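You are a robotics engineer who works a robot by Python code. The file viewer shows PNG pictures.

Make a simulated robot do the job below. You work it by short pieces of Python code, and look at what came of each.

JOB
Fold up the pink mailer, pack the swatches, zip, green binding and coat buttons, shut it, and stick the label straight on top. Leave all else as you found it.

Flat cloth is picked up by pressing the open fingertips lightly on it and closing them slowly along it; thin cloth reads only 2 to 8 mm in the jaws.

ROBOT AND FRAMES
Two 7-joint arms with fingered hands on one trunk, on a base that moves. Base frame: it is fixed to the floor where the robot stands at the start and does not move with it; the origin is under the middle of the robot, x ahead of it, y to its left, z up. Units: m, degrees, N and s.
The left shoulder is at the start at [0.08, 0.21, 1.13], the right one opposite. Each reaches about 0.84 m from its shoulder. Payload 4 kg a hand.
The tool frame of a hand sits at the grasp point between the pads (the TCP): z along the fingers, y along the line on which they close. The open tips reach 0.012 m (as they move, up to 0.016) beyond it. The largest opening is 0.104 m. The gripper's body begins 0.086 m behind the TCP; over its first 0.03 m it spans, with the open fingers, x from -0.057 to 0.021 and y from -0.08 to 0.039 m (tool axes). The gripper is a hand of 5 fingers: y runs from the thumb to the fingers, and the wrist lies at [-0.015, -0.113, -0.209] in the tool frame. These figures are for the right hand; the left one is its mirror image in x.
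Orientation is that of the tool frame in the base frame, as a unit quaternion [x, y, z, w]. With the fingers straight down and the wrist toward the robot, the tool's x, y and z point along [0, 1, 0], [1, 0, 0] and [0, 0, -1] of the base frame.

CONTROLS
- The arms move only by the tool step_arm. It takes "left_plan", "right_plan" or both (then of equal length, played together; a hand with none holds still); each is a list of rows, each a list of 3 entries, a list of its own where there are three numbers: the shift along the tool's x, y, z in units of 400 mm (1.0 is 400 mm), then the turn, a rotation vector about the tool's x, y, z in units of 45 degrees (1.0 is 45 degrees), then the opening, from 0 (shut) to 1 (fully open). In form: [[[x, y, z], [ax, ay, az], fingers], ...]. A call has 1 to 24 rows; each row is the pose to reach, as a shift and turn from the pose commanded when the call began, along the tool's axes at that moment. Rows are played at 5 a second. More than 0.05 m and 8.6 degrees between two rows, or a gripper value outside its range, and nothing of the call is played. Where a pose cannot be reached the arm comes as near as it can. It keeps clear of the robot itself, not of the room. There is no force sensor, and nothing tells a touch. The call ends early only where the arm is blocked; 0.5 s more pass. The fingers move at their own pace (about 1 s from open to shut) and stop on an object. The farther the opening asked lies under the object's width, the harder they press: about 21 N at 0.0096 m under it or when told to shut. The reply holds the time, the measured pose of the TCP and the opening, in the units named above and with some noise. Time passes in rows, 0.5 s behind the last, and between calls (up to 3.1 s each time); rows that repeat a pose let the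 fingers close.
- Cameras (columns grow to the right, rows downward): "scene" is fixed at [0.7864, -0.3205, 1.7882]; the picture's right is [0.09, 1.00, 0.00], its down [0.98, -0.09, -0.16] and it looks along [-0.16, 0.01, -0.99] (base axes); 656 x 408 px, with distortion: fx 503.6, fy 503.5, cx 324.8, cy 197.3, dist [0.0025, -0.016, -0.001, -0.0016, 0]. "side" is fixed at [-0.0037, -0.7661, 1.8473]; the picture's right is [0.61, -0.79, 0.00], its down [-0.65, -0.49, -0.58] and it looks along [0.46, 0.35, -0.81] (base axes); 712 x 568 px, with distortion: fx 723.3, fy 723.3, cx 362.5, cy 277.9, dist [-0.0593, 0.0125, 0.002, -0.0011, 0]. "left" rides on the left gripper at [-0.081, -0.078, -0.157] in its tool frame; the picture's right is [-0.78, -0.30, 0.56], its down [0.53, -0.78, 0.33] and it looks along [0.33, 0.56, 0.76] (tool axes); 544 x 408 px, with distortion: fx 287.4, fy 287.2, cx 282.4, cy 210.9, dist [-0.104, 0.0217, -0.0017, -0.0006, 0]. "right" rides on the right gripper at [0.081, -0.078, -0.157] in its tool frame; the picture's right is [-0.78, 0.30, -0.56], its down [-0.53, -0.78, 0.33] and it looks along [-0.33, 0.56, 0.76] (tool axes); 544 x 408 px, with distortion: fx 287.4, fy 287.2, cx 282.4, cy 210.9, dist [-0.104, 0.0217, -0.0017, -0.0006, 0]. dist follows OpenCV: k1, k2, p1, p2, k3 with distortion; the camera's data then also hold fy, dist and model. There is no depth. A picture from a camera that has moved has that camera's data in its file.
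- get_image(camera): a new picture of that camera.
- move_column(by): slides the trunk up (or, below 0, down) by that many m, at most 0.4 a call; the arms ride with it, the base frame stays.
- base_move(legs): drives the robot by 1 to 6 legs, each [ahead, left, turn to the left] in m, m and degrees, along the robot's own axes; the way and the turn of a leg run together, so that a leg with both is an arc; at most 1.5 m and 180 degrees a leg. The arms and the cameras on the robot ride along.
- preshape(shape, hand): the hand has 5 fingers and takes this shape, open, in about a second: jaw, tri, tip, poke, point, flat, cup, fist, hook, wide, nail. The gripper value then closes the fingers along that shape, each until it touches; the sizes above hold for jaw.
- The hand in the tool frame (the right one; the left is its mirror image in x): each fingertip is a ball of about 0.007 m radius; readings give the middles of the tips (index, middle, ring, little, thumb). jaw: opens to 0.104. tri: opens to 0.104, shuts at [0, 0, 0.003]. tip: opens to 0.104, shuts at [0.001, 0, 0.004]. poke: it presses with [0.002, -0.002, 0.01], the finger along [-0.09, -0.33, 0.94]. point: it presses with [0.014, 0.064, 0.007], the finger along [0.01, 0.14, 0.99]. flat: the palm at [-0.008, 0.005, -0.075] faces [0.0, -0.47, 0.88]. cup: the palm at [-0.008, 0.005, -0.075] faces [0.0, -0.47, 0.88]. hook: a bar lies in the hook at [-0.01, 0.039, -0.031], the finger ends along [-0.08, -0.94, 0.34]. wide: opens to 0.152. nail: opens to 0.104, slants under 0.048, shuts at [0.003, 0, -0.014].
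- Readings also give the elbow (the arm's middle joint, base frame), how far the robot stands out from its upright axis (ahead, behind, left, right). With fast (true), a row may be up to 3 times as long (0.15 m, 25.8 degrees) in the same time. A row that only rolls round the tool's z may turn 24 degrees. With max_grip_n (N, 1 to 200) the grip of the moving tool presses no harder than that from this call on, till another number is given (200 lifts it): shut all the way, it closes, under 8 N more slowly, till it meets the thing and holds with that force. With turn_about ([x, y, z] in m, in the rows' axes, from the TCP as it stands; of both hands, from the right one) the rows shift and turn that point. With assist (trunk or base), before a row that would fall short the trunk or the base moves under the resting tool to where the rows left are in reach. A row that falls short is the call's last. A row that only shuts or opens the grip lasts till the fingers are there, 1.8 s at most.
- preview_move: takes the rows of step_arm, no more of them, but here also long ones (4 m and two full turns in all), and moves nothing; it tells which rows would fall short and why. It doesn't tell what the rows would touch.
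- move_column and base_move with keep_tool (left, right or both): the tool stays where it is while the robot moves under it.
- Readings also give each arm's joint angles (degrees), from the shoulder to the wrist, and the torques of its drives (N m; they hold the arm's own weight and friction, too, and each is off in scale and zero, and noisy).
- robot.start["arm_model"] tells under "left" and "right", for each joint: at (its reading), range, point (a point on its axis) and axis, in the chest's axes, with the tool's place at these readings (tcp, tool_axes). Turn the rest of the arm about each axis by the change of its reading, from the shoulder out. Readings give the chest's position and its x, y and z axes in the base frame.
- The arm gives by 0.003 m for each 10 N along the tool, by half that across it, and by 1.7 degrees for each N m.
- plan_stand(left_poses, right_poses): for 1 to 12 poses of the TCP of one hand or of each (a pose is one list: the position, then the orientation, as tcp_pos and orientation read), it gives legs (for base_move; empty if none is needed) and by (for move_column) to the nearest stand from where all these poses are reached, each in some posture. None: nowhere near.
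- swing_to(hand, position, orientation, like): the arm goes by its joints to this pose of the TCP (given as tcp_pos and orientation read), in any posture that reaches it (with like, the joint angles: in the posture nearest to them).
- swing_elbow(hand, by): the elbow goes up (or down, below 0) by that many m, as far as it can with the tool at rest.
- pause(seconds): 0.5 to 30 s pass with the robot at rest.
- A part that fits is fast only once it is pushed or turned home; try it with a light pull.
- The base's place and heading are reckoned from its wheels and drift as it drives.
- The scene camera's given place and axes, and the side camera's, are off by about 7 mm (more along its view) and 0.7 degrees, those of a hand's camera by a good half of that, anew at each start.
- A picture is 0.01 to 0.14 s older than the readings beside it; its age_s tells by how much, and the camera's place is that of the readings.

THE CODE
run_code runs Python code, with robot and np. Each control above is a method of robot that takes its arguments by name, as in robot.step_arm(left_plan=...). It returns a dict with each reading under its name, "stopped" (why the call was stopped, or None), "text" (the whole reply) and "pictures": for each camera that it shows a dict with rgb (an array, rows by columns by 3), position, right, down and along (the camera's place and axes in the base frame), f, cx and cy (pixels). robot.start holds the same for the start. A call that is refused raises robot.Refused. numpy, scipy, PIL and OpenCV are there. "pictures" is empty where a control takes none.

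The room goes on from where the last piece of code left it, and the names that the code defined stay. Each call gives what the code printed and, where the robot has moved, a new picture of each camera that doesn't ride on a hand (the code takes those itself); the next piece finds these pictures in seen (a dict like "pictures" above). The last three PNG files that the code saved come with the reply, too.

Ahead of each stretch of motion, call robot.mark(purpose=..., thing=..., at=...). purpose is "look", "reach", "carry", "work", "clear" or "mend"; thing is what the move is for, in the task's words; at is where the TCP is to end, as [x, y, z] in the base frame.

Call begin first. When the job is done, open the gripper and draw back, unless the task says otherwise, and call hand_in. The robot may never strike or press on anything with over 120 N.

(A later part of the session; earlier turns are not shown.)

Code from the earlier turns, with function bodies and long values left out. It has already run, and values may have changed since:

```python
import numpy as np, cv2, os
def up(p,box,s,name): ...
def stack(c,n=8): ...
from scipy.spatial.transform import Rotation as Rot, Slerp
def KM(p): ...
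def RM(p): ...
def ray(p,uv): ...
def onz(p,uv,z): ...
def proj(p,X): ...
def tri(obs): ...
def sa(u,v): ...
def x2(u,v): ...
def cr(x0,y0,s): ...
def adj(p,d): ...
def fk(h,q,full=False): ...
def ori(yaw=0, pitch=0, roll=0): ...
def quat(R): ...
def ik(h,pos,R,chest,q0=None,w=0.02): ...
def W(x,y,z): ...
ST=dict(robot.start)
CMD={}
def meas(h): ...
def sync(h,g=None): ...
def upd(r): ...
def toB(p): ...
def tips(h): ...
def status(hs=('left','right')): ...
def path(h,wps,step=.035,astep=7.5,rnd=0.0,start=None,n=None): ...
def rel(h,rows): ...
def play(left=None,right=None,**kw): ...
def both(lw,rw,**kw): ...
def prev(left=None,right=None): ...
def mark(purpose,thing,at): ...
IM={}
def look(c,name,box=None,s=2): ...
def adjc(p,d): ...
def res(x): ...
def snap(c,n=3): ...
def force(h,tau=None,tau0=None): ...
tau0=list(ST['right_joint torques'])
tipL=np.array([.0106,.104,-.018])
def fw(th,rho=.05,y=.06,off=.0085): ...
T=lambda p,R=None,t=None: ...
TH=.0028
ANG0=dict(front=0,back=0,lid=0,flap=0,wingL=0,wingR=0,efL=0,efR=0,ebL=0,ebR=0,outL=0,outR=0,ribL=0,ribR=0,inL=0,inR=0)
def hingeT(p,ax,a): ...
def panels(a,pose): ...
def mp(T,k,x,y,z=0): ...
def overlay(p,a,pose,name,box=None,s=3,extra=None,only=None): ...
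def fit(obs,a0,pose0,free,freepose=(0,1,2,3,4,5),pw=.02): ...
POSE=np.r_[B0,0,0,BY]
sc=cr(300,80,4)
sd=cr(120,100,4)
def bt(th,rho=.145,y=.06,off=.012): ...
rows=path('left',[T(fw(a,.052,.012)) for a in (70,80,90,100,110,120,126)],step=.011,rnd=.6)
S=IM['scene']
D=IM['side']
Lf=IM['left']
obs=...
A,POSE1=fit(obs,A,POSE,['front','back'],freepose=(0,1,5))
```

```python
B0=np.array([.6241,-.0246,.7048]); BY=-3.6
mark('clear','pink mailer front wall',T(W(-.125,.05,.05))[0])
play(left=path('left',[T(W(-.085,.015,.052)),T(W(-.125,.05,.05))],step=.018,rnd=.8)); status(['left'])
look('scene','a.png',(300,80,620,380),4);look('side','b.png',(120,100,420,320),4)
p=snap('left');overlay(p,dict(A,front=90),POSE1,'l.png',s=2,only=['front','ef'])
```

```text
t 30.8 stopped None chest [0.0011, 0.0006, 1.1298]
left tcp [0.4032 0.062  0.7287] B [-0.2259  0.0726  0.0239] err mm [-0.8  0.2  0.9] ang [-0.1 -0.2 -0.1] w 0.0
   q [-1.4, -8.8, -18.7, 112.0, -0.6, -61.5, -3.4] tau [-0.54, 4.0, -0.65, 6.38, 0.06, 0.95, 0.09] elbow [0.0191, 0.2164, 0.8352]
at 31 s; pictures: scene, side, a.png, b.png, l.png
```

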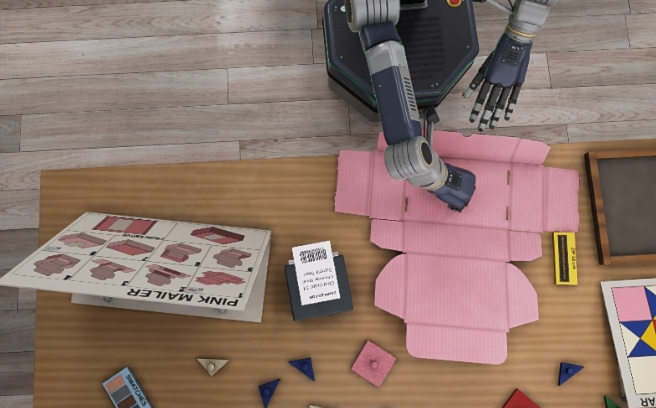

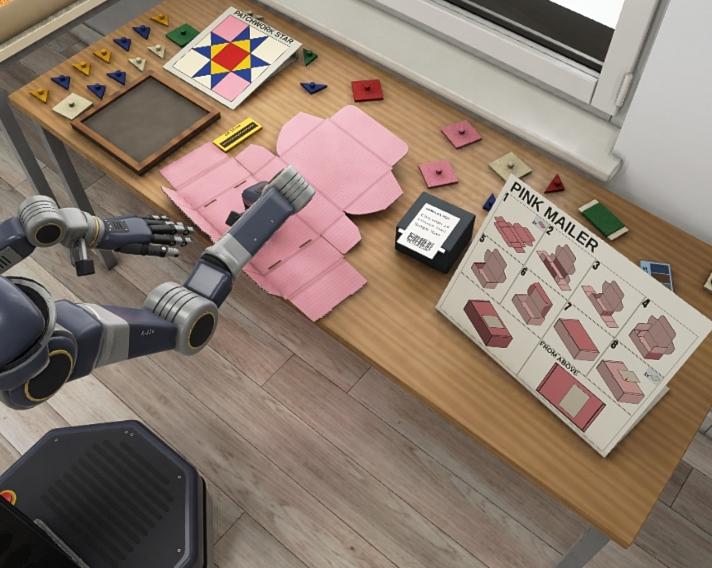

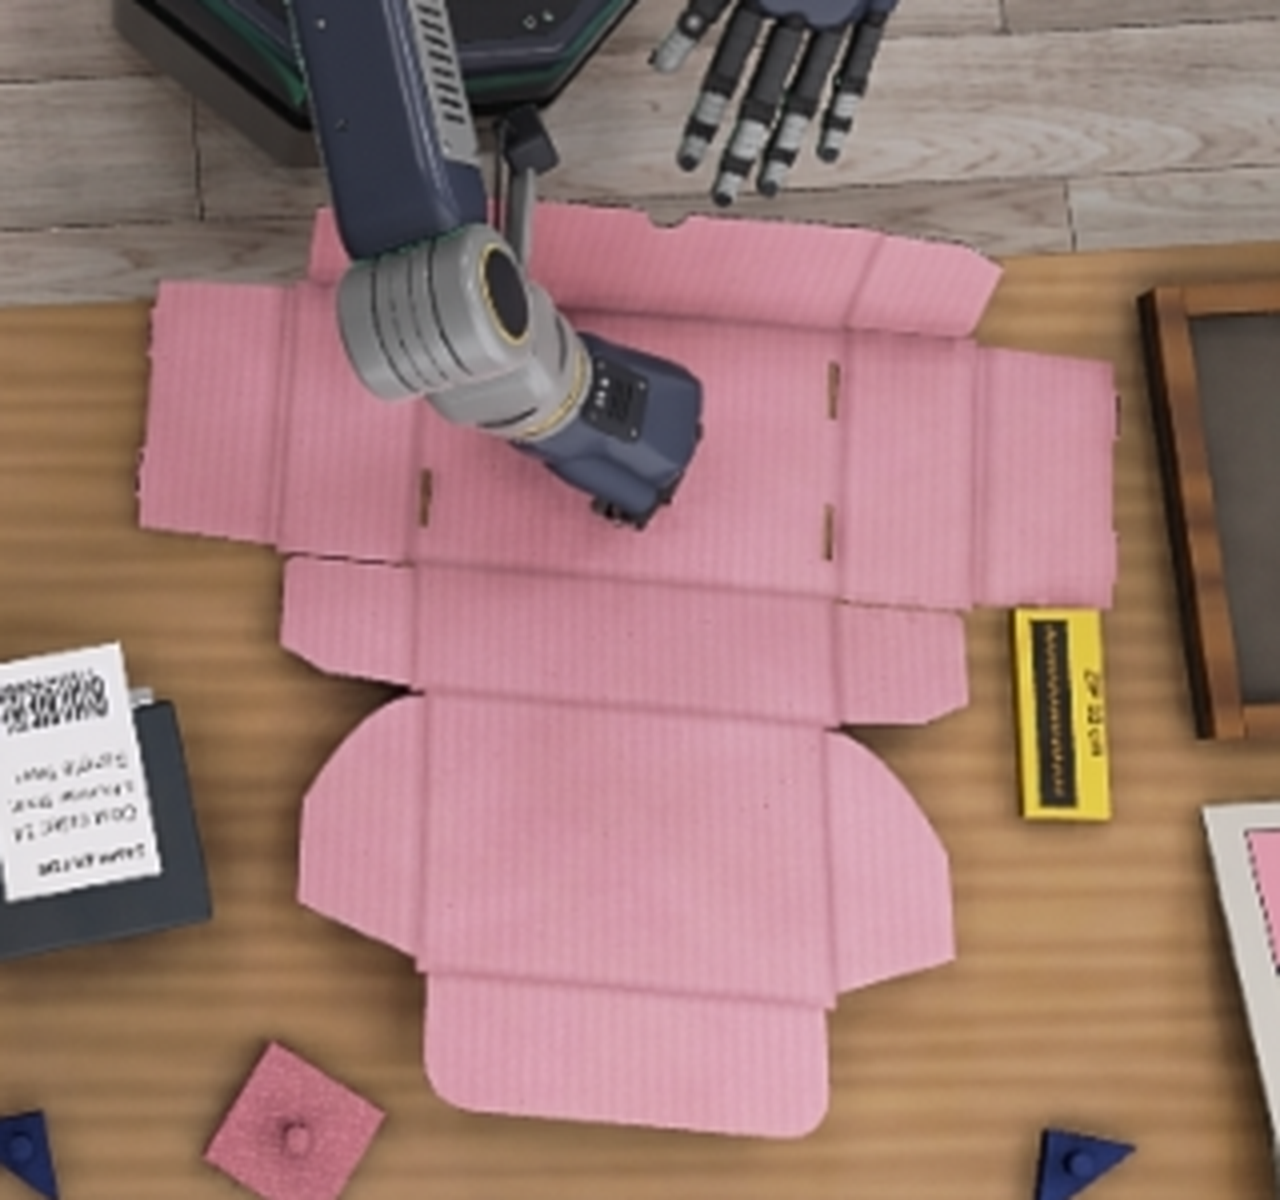

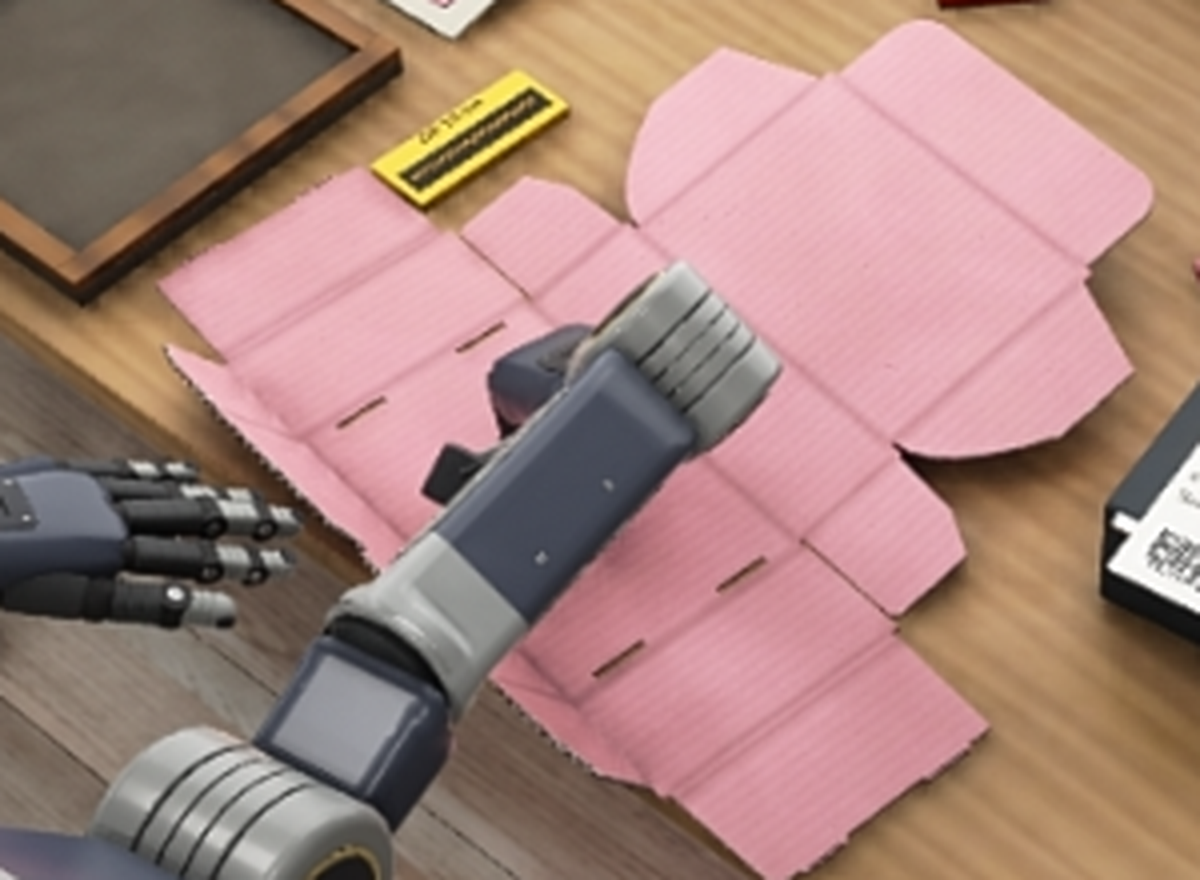

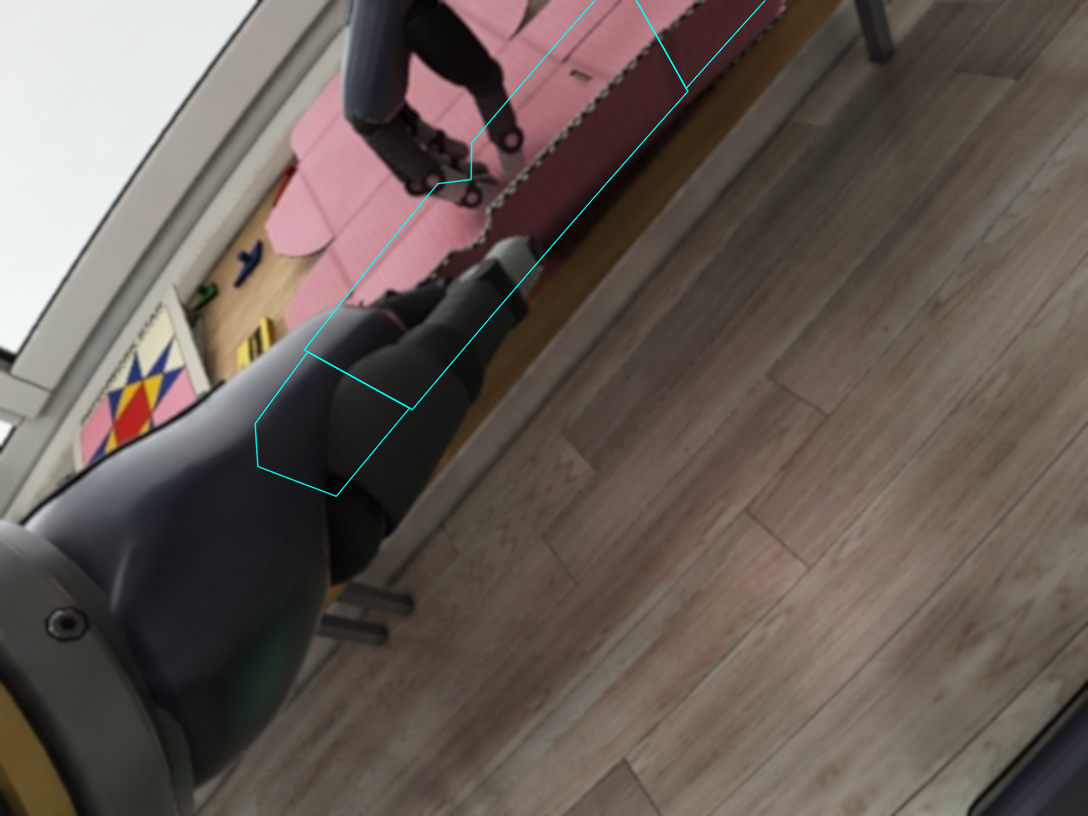

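```python
S=IM['scene'];D=IM['side'];Lf=IM['left']
obs=[(S,sc(159,282),('inR',-.0678,-.262)),(S,sc(140,525),('inR',.0678,-.262)),(S,sc(1113,362),('inL',-.0678,.262)),(S,sc(1111,608),('inL',.0678,.262)),
(S,sc(829,533),('base',.039,.1094)),(S,sc(426,497),('base',.039,-.1094)),(S,sc(956,958),('wingL',.261,.166)),(S,sc(298,901),('wingR',.261,-.166)),(S,sc(1003,269),('efL',-.127,.1823)),(S,sc(884,234),('front',-.145,.1133)),
(D,sd(158,285),('inL',-.0678,.262)),(D,sd(990,729),('inR',.0678,-.262)),(D,sd(1134,371),('wingR',.261,-.166)),(D,sd(722,47),('wingL',.261,.166)),
(D,sd(166,345),('efL',-.127,.1823)),(Lf,x2(489,206),('front',-.145,-.012))]
A=dict(ANG0,front=50,back=12)
A,POSE1=fit(obs,A,POSE,['front','back'],freepose=(0,1,5))
overlay(Lf,A,POSE1,'l.png',s=2,extra=tips('left'))
status(); print([toB(t) for t in tips('right')])
```

```text
{'front': np.float64(58.6), 'back': np.float64(12.0)} [  0.6248  -0.0184   0.7055   0.       0.     -10.0017] res [0.2 0.2 0.4 0.4 0.5 0.5 0.5 0.2 0.4 0.3 0.5 0.3 0.3 0.2 0.5 1.4]
t 30.8 stopped None chest [0.0011, 0.0006, 1.1298]
left tcp [0.4032 0.062  0.7287] B [-0.2259  0.0726  0.0239] err mm [-0.8  0.2  0.9] ang [-0.1 -0.2 -0.1] w 0.0
   q [-1.4, -8.8, -18.7, 112.0, -0.6, -61.5, -3.4] tau [-0.54, 4.0, -0.65, 6.38, 0.06, 0.95, 0.09] elbow [0.0191, 0.2164, 0.8352]
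right tcp [ 0.6161 -0.0435  0.715 ] B [-0.0068 -0.0194  0.0102] err mm [-0.4  2.7  9.5] ang [ 0.6 -0.3 -0.2] w 0.0049
   q [-4.4, 49.5, -3.5, 37.3, 38.4, -72.5, -72.1] tau [2.0, 5.45, -0.94, 1.63, -0.96, 0.07, -0.26] elbow [0.296, -0.1956, 0.9189]
[array([-0.0099, -0.008 ,  0.0063]), array([ 0.0064, -0.0125,  0.0066]), array([ 0.0234, -0.0157,  0.0098]), array([ 0.037 , -0.0178,  0.0222]), array([-0.0099, -0.0281,  0.0066])]
at 31 s; pictures: l.png
```

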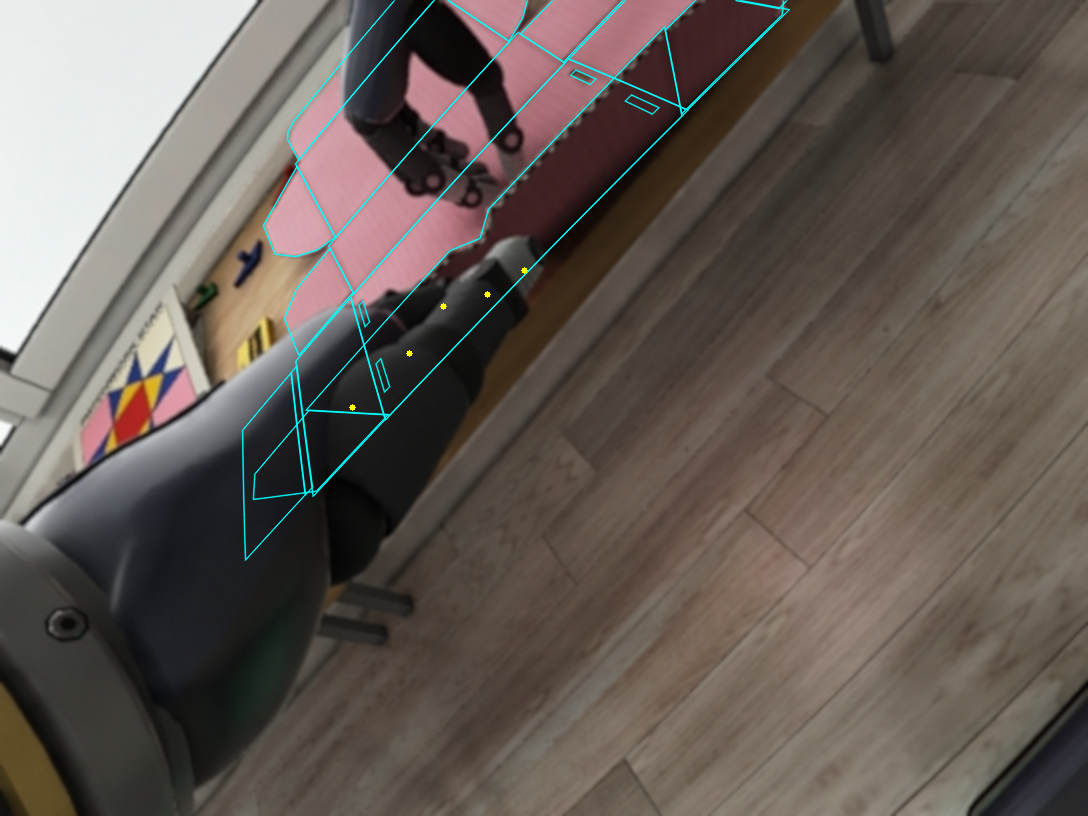

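```python
B0=np.array([.6248,-.0184,.7048]); BY=-10.0
Lf=snap('left',6); up(Lf,(150,0,300,130),9,'a.png')
print(proj(Lf,tips('right')))
S=snap('scene',6); up(S,(370,0,560,220),6,'b.png')
```

```text
[[249.3497 100.2637]
 [246.5085  93.9203]
 [241.5072  87.1497]
 [232.251   77.0707]
 [260.0915  87.3443]]
at 31 s; pictures: a.png, b.png
```

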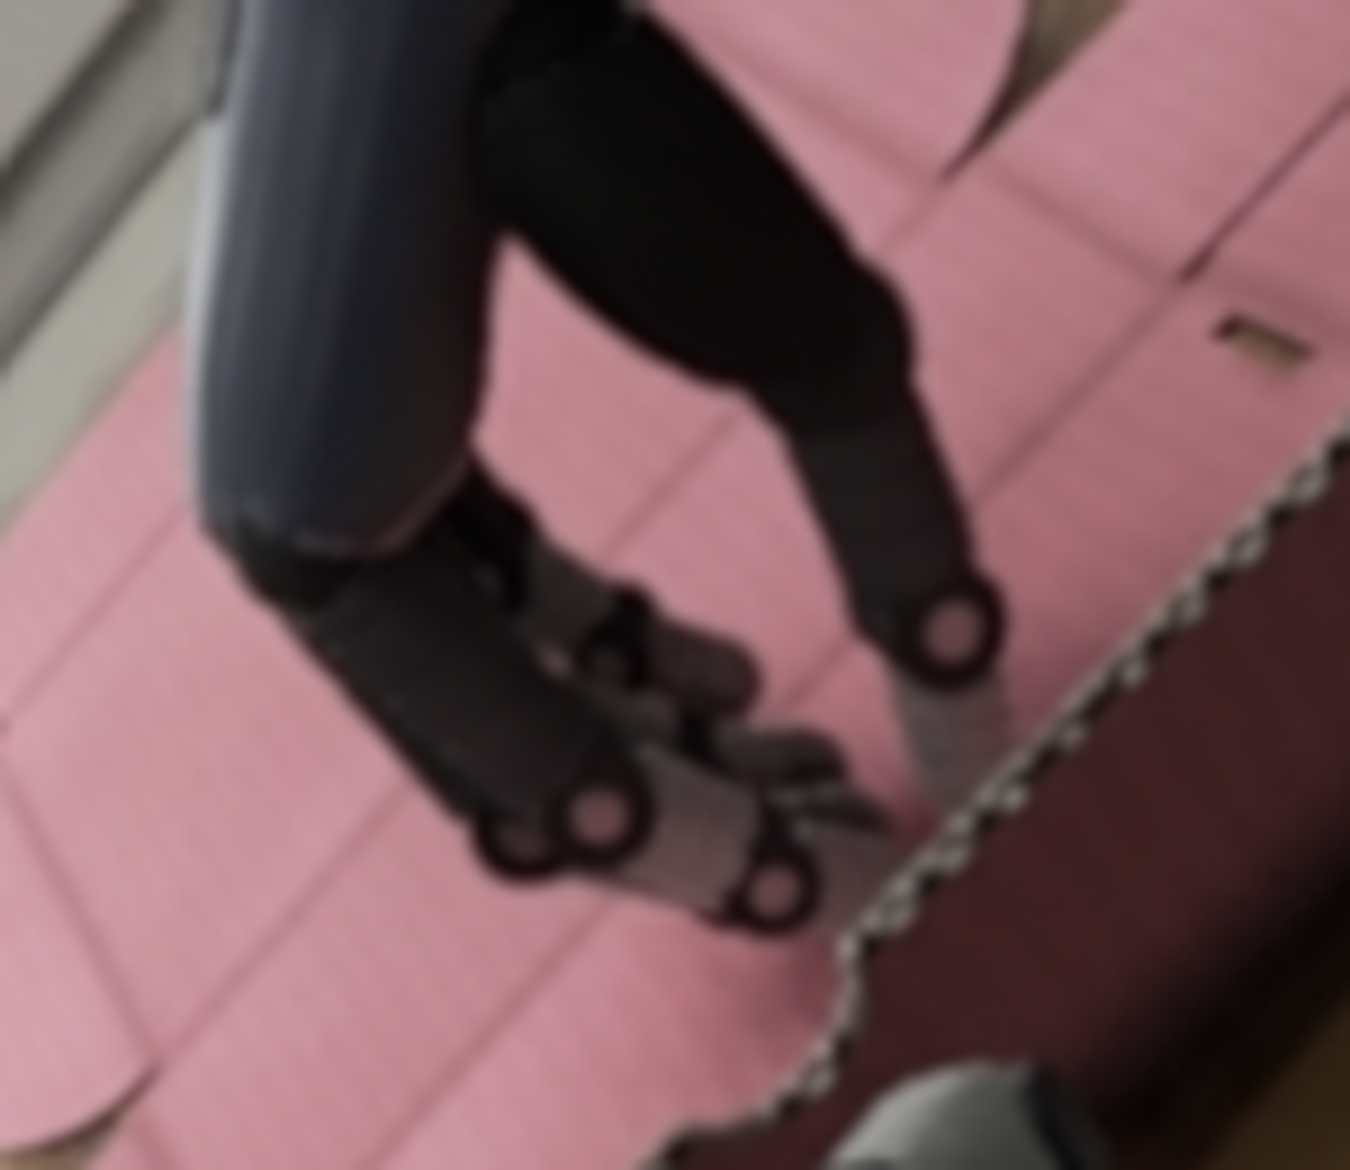

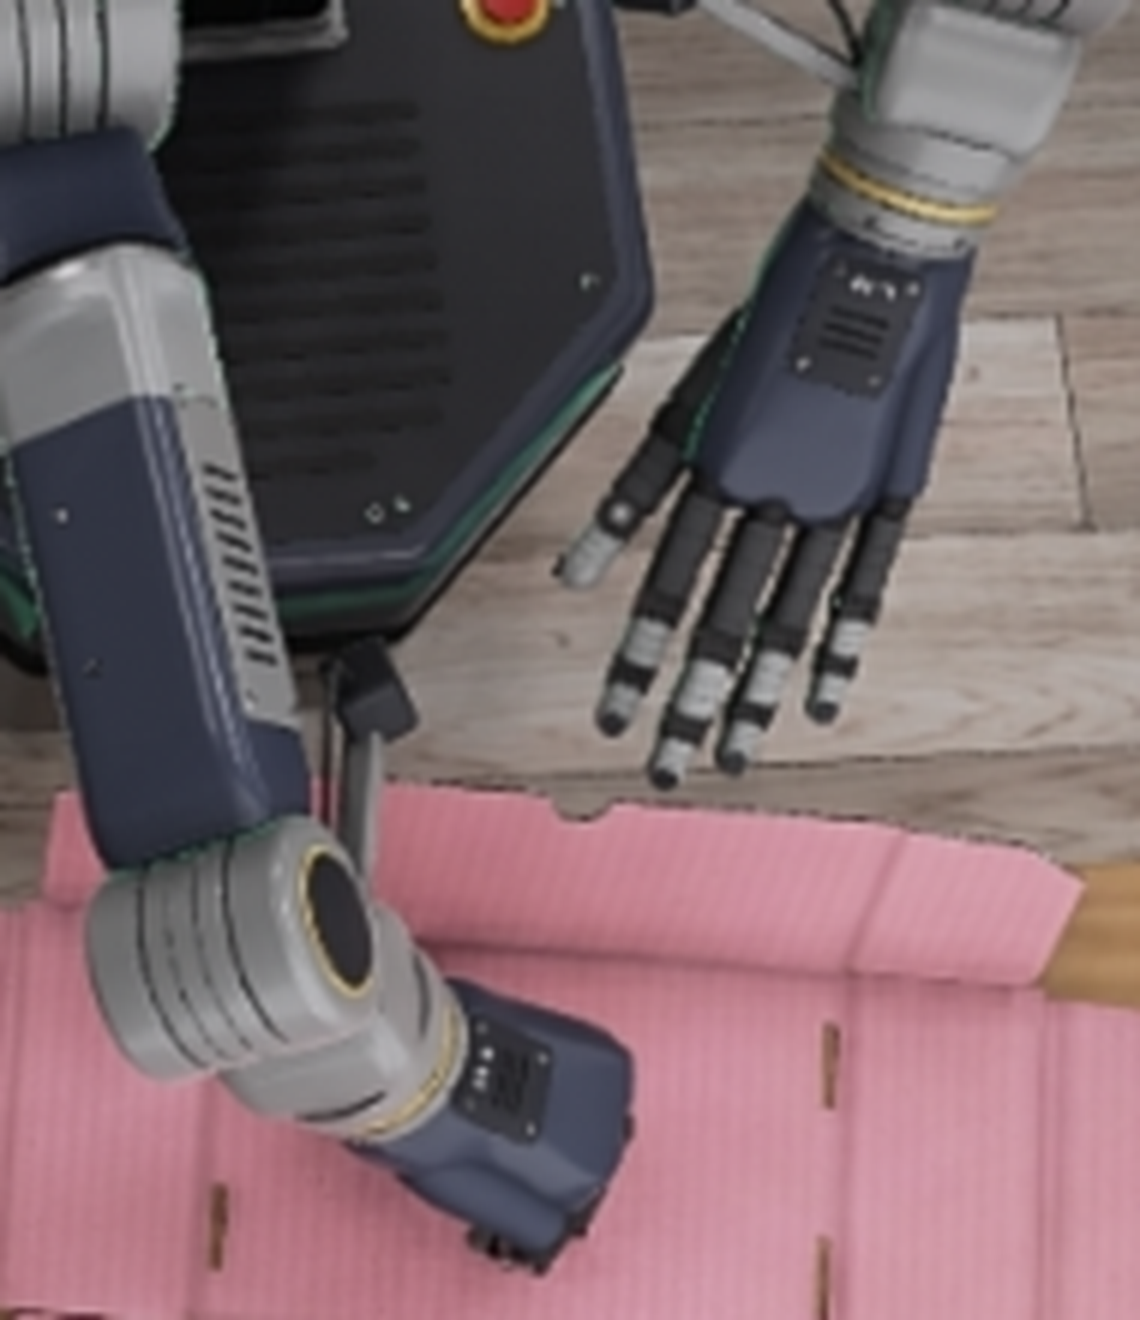

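```python
c9=cr(150,0,9); pR_,RRm=meas('right')
def ontool(uv,xt):
    o=RRm.T@(Lf['position']-pR_); d=RRm.T@ray(Lf,uv); return o+d*(xt-o[0])/d[0]
for n,uv,xt in [('PIP',(602,808),.018),('DIP',(772,888),.015),('MCP',(320,490),.014),('knuck_out',(200,500),.014),('palm_in',(480,430),.014),('web',(505,235),.01),('hand_back_top',(240,0),.005),('thIP',(952,630),.010),('thMCP',(830,350),.003),('thCMC',(570,90),.003),('thMCPout',(900,320),.003)]:
    print(n,ontool(c9(*uv),xt))
print(ST['right_fingertips'])
```

```text
PIP [ 0.018   0.0258 -0.0386]
DIP [ 0.015   0.0187 -0.0145]
MCP [ 0.014   0.0224 -0.0857]
knuck_out [ 0.014   0.0325 -0.094 ]
palm_in [ 0.014   0.0048 -0.0779]
web [ 0.01   -0.0114 -0.089 ]
hand_back_top [ 0.005  -0.0072 -0.1218]
thIP [ 0.01   -0.0196 -0.0211]
thMCP [ 0.003  -0.0298 -0.0535]
thCMC [ 0.003  -0.0265 -0.0928]
thMCPout [ 0.003  -0.0382 -0.0504]
[[0.0059, 0.0102, 0.004], [-0.011, 0.0099, 0.0037], [-0.0283, 0.0111, 0.0006], [-0.042, 0.0127, -0.0118], [0.0008, -0.0093, 0.0035]]
at 31 s; pictures: none, as the robot has not moved
```

```python
JO=np.array([[.006,.059,.003],[-.011,.059,.004],[-.028,.06,0],[-.043,.057,-.019],[0,-.06,.002]])
JS=np.array([[.006,.007,.004],[-.011,.007,.004],[-.027,.008,0],[-.042,.01,-.012],[0,-.008,.003]])
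FL=np.array([[.0115,.094,-.021],[-.0106,.104,-.018],[-.032,.095,-.0214],[-.053,.073,-.033],[.049,.052,-.045]])
MCP=np.array([[.011,.021,-.076],[-.009,.025,-.074],[-.028,.021,-.076],[-.046,.012,-.08],[.006,-.027,-.09]])
FLEN=[.088,.094,.089,.074,.099]
SHAPE={'left':'flat','right':'jaw'}
def tooltips(h,g,shape=None):
    t=FL.copy() if (shape or SHAPE[h])=='flat' else JS+(JO-JS)*g
    if h=='left': t=t*[-1,1,1]
    return t
def handS(h,g,shape=None):
    shape=shape or SHAPE[h]; t=tooltips('right',g,shape); S=[];N=[]
    for i in range(5):
        a,b=MCP[i],t[i]; c=np.linalg.norm(b-a); sag=np.sqrt(max(3*c*(FLEN[i]-c)/8,1e-6)); u=(b-a)/c
        n=np.cross(u,[1,0,0]); n/=np.linalg.norm(n); n=n*(1 if i<4 else -1)
        for s in np.linspace(0,1,8):
            S.append(np.r_[a+(b-a)*s+n*sag*4*s*(1-s),(.0095-.0025*s) if i<4 else (.017-.010*s**.8)]); N.append(['index','middle','ring','little','thumb'][i]+('Tip' if s==1 else ''))
    for i in range(4):
        for s in np.linspace(0,1,4):
            S.append(np.r_[(MCP[i]+[0,-.004,-.003])*(1-s)+s*np.array([-.015+(MCP[i][0]+.017)*.5,-.035,-.112]),.013+.006*s]);N.append('palm')
    w=np.array([-.015,-.113,-.209]);b=np.array([-.015,-.052,-.129])
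    for s,r in((0,.032),(.33,.036),(.66,.04),(1,.052)): S.append(np.r_[b+(w-b)*s,r]);N.append('wrist')
    cam=np.array([.081,-.078,-.157]); S.append(np.r_[cam,.021]);N.append('cam')
    for s in(.25,.45,.65): S.append(np.r_[cam*(1-s)+s*np.array([-.015,-.075,-.16]),.009]);N.append('cam')
    S=np.array(S)
    if h=='left': S[:,0]*=-1
    return S,N
def armS(h,row,chest=None,shape=None,arm=True):
    p,R,g=row; S,N=handS(h,g,shape); S=np.c_[p+S[:,:3]@R.T,S[:,3]]; info=None
    if arm:
        ch=np.array(ST['chest position'] if chest is None else chest[:3]); hd=Rot.from_euler('z',ST['robot x, y, heading'][2] if chest is None or len(chest)<4 else chest[3],degrees=True).as_matrix()
        info=ik(h,hd.T@(p-ch),hd.T@R,np.zeros(3),ST[h+'_joint angles']); _,_,P,_=fk(h,info[0],True); e=hd@P[3]+ch;w=hd@P[5]+ch
        S=np.r_[S,[np.r_[e+(w-e)*s,.052 if s==0 else .04] for s in np.linspace(0,.85,7)]];N=N+['forearm']*7
    return S,N,info
def dpoly(Pl,poly):
    poly=np.array(poly);d=np.full(len(Pl),9.);ins=np.zeros(len(Pl),bool)
    for a,b in zip(poly,np.roll(poly,-1,0)):
        t=np.clip(((Pl[:,:2]-a)@(b-a))/((b-a)@(b-a)),0,1);d=np.minimum(d,np.linalg.norm(Pl[:,:2]-a-np.outer(t,b-a),axis=1))
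        ins^=((a[1]>Pl[:,1])!=(b[1]>Pl[:,1]))&(Pl[:,0]<(b[0]-a[0])*(Pl[:,1]-a[1])/(b[1]-a[1]+1e-12)+a[0])
    d[ins]=0; return np.hypot(d,Pl[:,2]+TH/2)-TH/2
def dbox(X,c,hs,R=np.eye(3)):
    q=np.abs((X-c)@R)-hs; return np.linalg.norm(np.maximum(q,0),axis=1)+np.minimum(q.max(1),0)
Rz=lambda a:Rot.from_euler('z',a,degrees=True).as_matrix()
_b=np.array([.6365,-.6227,.705]);_t=np.array([.786,-.65,.966]);_u=(_t-_b)/np.linalg.norm(_t-_b);_w=np.array([.19,.98,0]);_w-=_u*(_w@_u);_w/=np.linalg.norm(_w)
OBS={'table':(np.array([.86,0,.685]),np.array([.325,.92,.017]),Rz(-2.1)),'dispenser':(np.array([.79,-.337,.74]),np.array([.072,.06,.04]),Rz(5)),
'card':((_b+_t)/2,np.array([.153,.203,.004]),np.array([_u,_w,np.cross(_u,_w)]).T),'frame':(np.array([.70,.39,.713]),np.array([.125,.125,.013]),Rz(-2))}
def check(rows,a=None,pose=None,lim=.006,chest=None,shapes={},tag=''):
    out=[];SS={}
    for h,row in rows.items():
        S,N,info=armS(h,row,chest,shapes.get(h));SS[h]=(S,N)
        if info[1]>1 or info[2]>1 or abs(info[0][5])>111: out.append(f'{h} IK {info[0]} {info[1]} {info[2]}')
        ds={k:dbox(S[:,:3],*o)-S[:,3] for k,o in OBS.items()}
        if a is not None:
            T_,P=panels(a,pose)
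            for k in P:
                if not k.startswith('slot'): ds[k]=dpoly((S[:,:3]-T_[k][:3,3])@T_[k][:3,:3],P[k])-S[:,3]
        for k,d in ds.items():
            m={}
            for i in np.where(d<lim)[0]: m[N[i]]=min(m.get(N[i],9),d[i])
            if m: out.append(f'{h[0]}/{k}:'+','.join(f'{n}{v*1000:+.0f}' for n,v in sorted(m.items(),key=lambda z:z[1])[:4]))
    if len(SS)==2:
        (S1,N1),(S2,N2)=SS.values();d=np.linalg.norm(S1[:,None,:3]-S2[None,:,:3],axis=2)-S1[:,None,3]-S2[None,:,3];i,j=np.unravel_index(d.argmin(),d.shape)
        out.append(f'hands {N1[i]}-{N2[j]} {d.min()*1000:.0f}')
    print(tag,' | '.join(out))
def bpose(): return np.r_[B0,0,0,BY]
RH=ori(BY+45); pH=W(.046,.022,.001)
def frontrow(th,rho=.052,deep=0):
    R=ori(BY-10,np.interp(th,[60,180],[5,-8])); return [fw(th,rho,.028,.0085-deep)-R@tipL,R,1.]
for th in (60,90,120,150,178):
    check({'left':frontrow(th),'right':[pH+[0,0,.01],RH,.4]},dict(A,front=th),bpose(),tag=th,lim=.01)
```

```text
60 l/front:middleTip+0,ringTip+4,middle+6,ring+9 | r/table:middleTip+3,indexTip+3,thumbTip+4,ringTip+7 | r/base:middleTip+0,indexTip+0,thumbTip+1,ringTip+7 | r/back:middleTip+0,ringTip+2,indexTip+9,middle+10 | hands middle-cam 103
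90 l/front:middleTip+0,ringTip+5 | r/table:middleTip+3,indexTip+3,thumbTip+4,ringTip+7 | r/base:middleTip+0,indexTip+0,thumbTip+1,ringTip+7 | r/back:middleTip+0,ringTip+2,indexTip+9,middle+10 | hands middle-cam 78
120 l/front:middleTip+0,ringTip+6 | r/table:middleTip+3,indexTip+3,thumbTip+4,ringTip+7 | r/base:middleTip+0,indexTip+0,thumbTip+1,ringTip+7 | r/back:middleTip+0,ringTip+2,indexTip+9,middle+10 | hands palm-cam 60
150 l/front:middleTip+0,ringTip+6 | r/table:middleTip+3,indexTip+3,thumbTip+4,ringTip+7 | r/base:middleTip+0,indexTip+0,thumbTip+1,ringTip+7 | r/back:middleTip+0,ringTip+2,indexTip+9,middle+10 | hands middleTip-thumb 45
178 l/table:middleTip+5,indexTip+9,ringTip+9 | l/base:middleTip+2,indexTip+6,ringTip+6 | l/front:middleTip+0,ringTip+5,indexTip+5,middle+10 | r/table:middleTip+3,indexTip+3,thumbTip+4,ringTip+7 | r/base:middleTip+0,indexTip+0,thumbTip+1,ringTip+7 | r/back:middleTip+0,ringTip+2,indexTip+9,middle+10 | hands middleTip-thumb 40
at 31 s; pictures: none, as the robot has not moved
```

```python
pH=W(.032,.022,.001)
mark('reach','pink mailer base',pH)
c0=CMD['right'][0]
r_=path('right',[(c0+[.003,0,.028],None,.2),(pH+[0,0,.03],RH,.4),(pH+[0,0,.01],RH,.4)],step=.018,rnd=.6)+[[pH,RH,.4]]
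f60=frontrow(52)
l=path('left',[f60],n=len(r_))
play(l,r_); status(['right'])
mark('work','pink mailer front wall',frontrow(178)[0])
rows=path('left',[frontrow(th,.05,np.interp(th,[60,120,165],[0,.004,.008])) for th in range(60,166,15)],step=.012,rnd=.6)
play(left=rows); status(); print([toB(t) for t in tips('left')])
look('scene','a.png',(300,80,620,380),4);look('side','b.png',(120,100,420,320),4);look('right','r.png')
```

```text
t 33.9 stopped None chest [0.0009, -0.0003, 1.1299]
right tcp [ 0.6594 -0.0013  0.7151] B [0.0311 0.0228 0.0103] err mm [-0.7  1.   9.3] ang [ 0.1 -0.1  0.2] w 0.0425
   q [-13.2, 48.4, -4.0, 39.4, 17.5, -53.1, -24.4] tau [0.08, 6.18, 0.27, 2.81, -0.01, 0.09, -0.15] elbow [0.2863, -0.1625, 0.9135]
t 36.2 stopped None chest [-0.0011, 0.001, 1.1291]
left tcp [0.4985 0.0387 0.718 ] B [-0.1343  0.0343  0.0132] err mm [-1.1 -1.4  7.6] ang [-0.5 -2.4  0.3] w 0.0
   q [-4.4, 17.8, -20.7, 88.1, 2.6, -72.0, 6.0] tau [0.57, 7.96, 0.67, 3.0, -0.31, 1.02, 0.11] elbow [0.1524, 0.2107, 0.8375]
right tcp [ 0.662  -0.0027  0.7145] B [0.0339 0.0219 0.0097] err mm [ 1.9 -0.4  8.7] ang [ 0.4 -0.7  0.1] w 0.0398
   q [-13.1, 48.4, -3.9, 39.1, 17.7, -52.1, -24.8] tau [-1.27, 6.09, -0.5, 2.18, 0.2, -1.02, -0.01] elbow [0.2863, -0.1625, 0.9135]
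[array([-0.0434,  0.007 ,  0.0262]), array([-0.0193,  0.0261,  0.035 ]), array([-0.0358,  0.0503,  0.0262]), array([-0.0499,  0.0747,  0.0434]), array([-0.0823, -0.0161,  0.0559])]
at 36 s; pictures: scene, side, a.png, b.png, r.png
```

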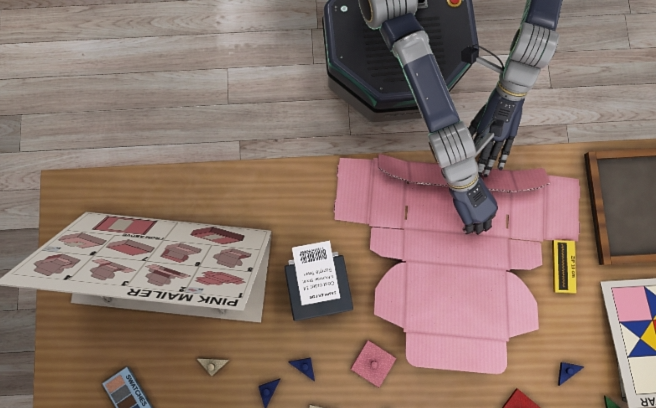

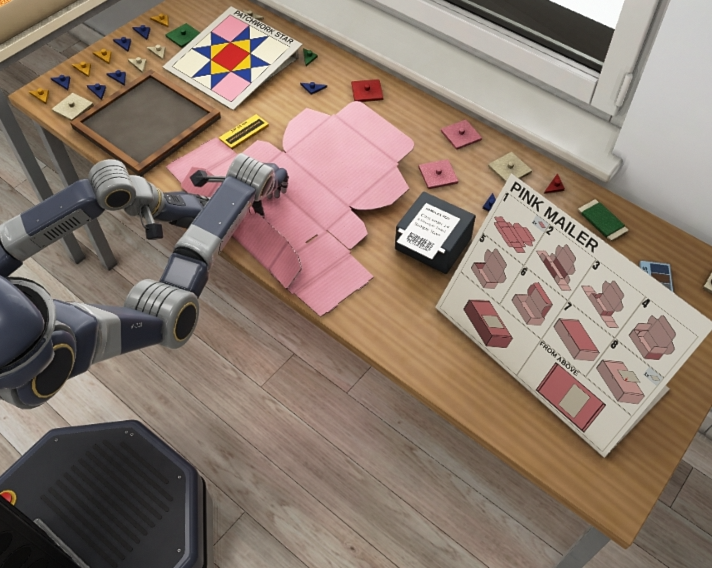

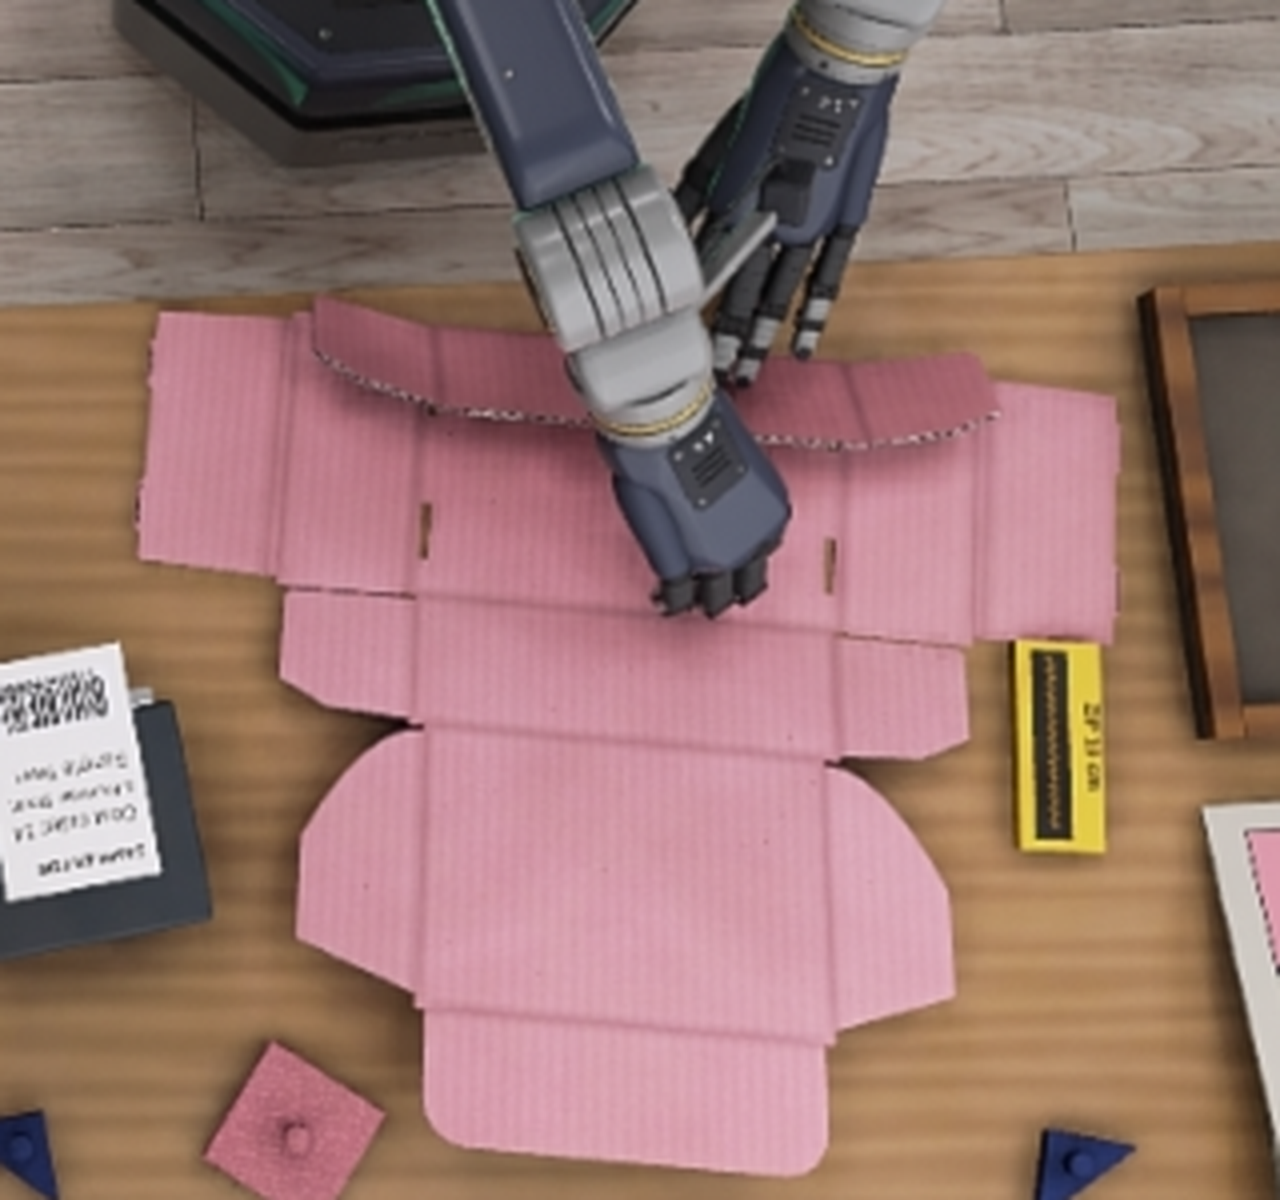

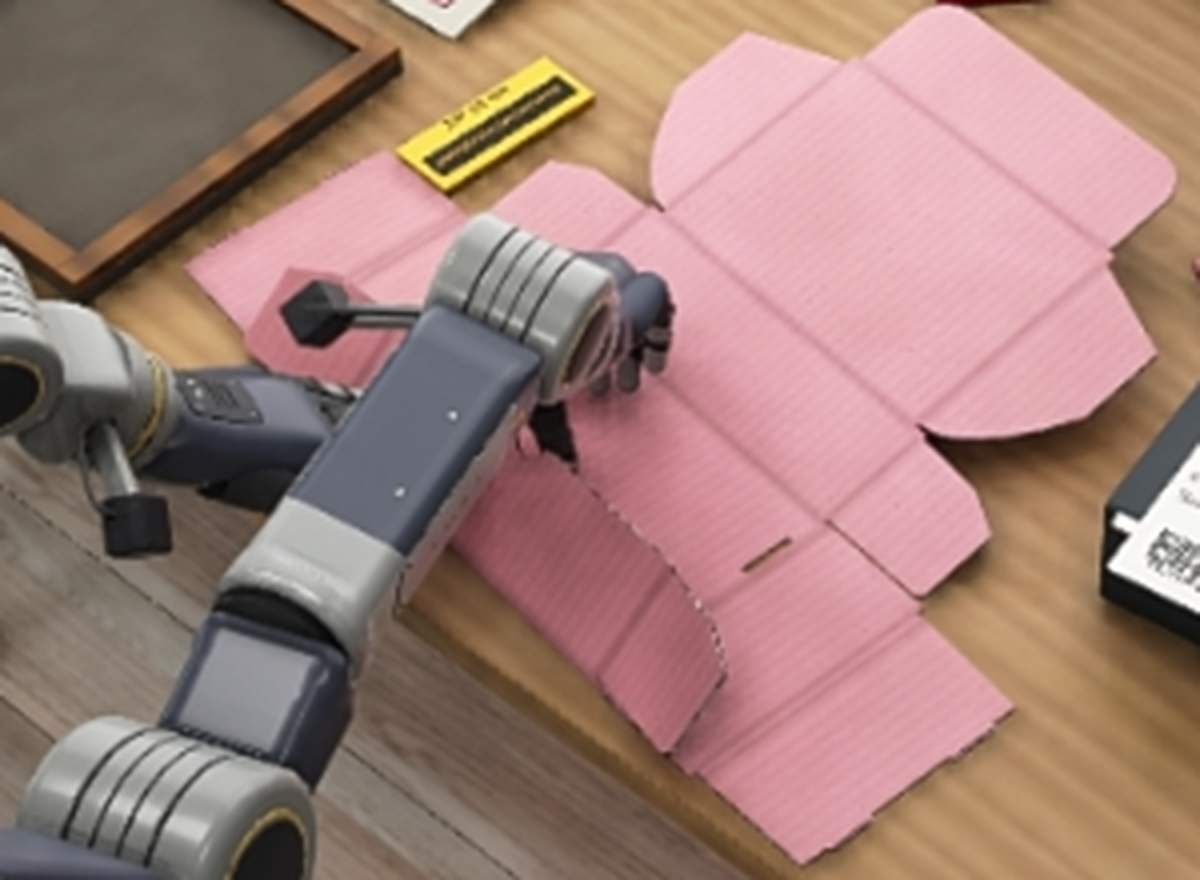

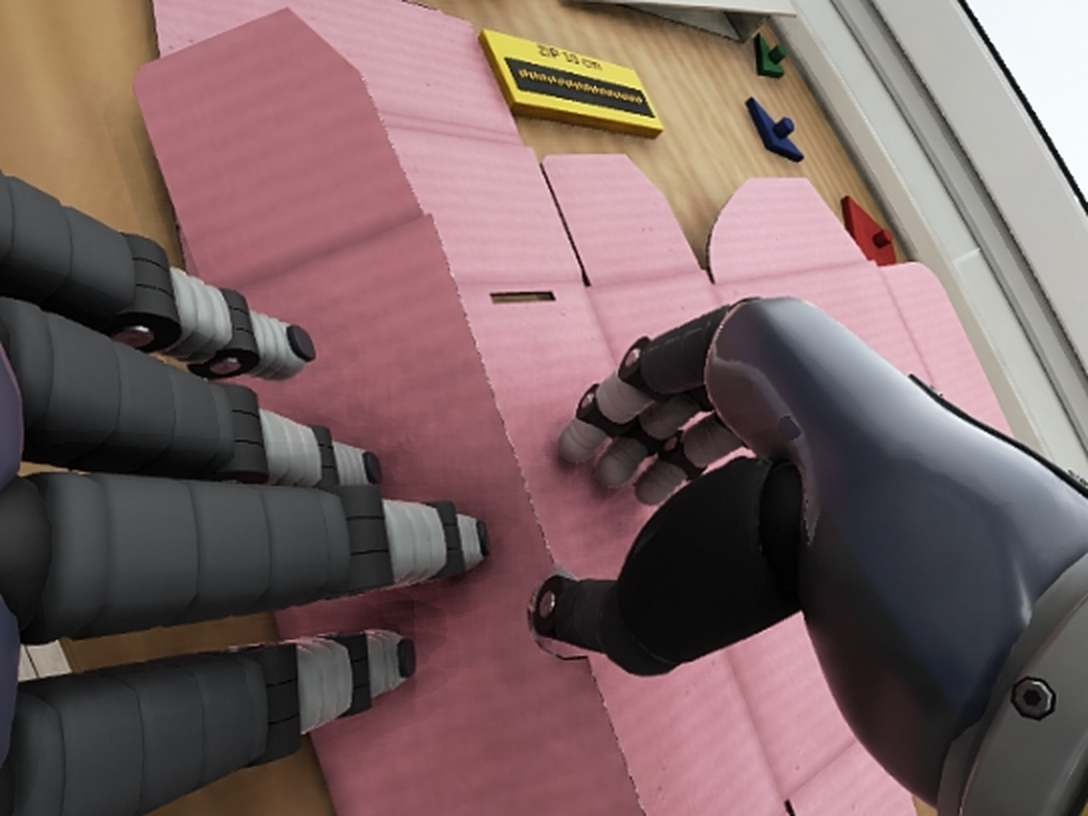

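```python
S=IM['scene'];D=IM['side'];Rr=IM['right']
obs=[(S,sc(159,312),('inR',-.0678,-.262)),(S,sc(139,558),('inR',.0678,-.262)),(S,sc(1115,398),('inL',-.0678,.262)),(S,sc(1112,645),('inL',.0678,.262)),
(S,sc(830,566),('base',.039,.1094)),(S,sc(426,531),('base',.039,-.1094)),(S,sc(956,996),('wingL',.261,.166)),(S,sc(296,937),('wingR',.261,-.166)),(S,sc(1000,411),('efL',-.127,.1823,-.0014)),(S,sc(313,351),('efR',-.127,-.1823,-.0014)),
(D,sd(186,267),('inL',-.0678,.262)),(D,sd(1015,709),('inR',.0678,-.262)),(D,sd(1158,353),('wingR',.261,-.166)),(D,sd(745,32),('wingL',.261,.166)),(D,sd(288,267),('efL',-.127,.1823,-.0028)),(D,sd(724,672),('efR',-.127,-.1823,-.0014)),
(Rr,x2(431,213),('front',-.145,.1133,-.0028)),(Rr,x2(289,8),('efL',-.127,.1823,-.0028)),(Rr,x2(522,297),('base',.039,.1094)),(Rr,x2(587,657),('front',-.145,-.012,-.0028))]
A=dict(A,front=140)
A,POSE1=fit(obs,A,POSE1,['front','back','efL','efR'],freepose=(0,1,5))
overlay(Rr,A,POSE1,'r.png',s=2,extra=np.r_[tips('left'),tips('right')])
B0[:2]=POSE1[:2];BY=POSE1[5]; print([toB(t) for t in tips('left')],[toB(t) for t in tips('right')])
up(snap('left'),(0,0,544,408),2,'l.png')
```

```text
{'front': np.float64(143.9), 'back': np.float64(12.2), 'efL': np.float64(-17.8), 'efR': np.float64(-15.1)} [  0.6453  -0.0196   0.7055   0.       0.     -10.4937] res [0.8 0.3 1.2 1.3 1.2 0.5 1.2 0.3 0.3 0.7 0.7 1.  0.6 1.4 0.1 1.2 3.7 1.6 2.7 5.7]
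[array([-0.0638,  0.0042,  0.0262]), array([-0.0399,  0.0234,  0.035 ]), array([-0.0566,  0.0475,  0.0262]), array([-0.0709,  0.0718,  0.0434]), array([-0.1025, -0.0193,  0.0559])] [array([0.0291, 0.0453, 0.0063]), array([0.04  , 0.0316, 0.0064]), array([0.0531, 0.0201, 0.0091]), array([0.0646, 0.0107, 0.0233]), array([-0.0034,  0.0019,  0.0072])]
at 36 s; pictures: r.png, l.png
```

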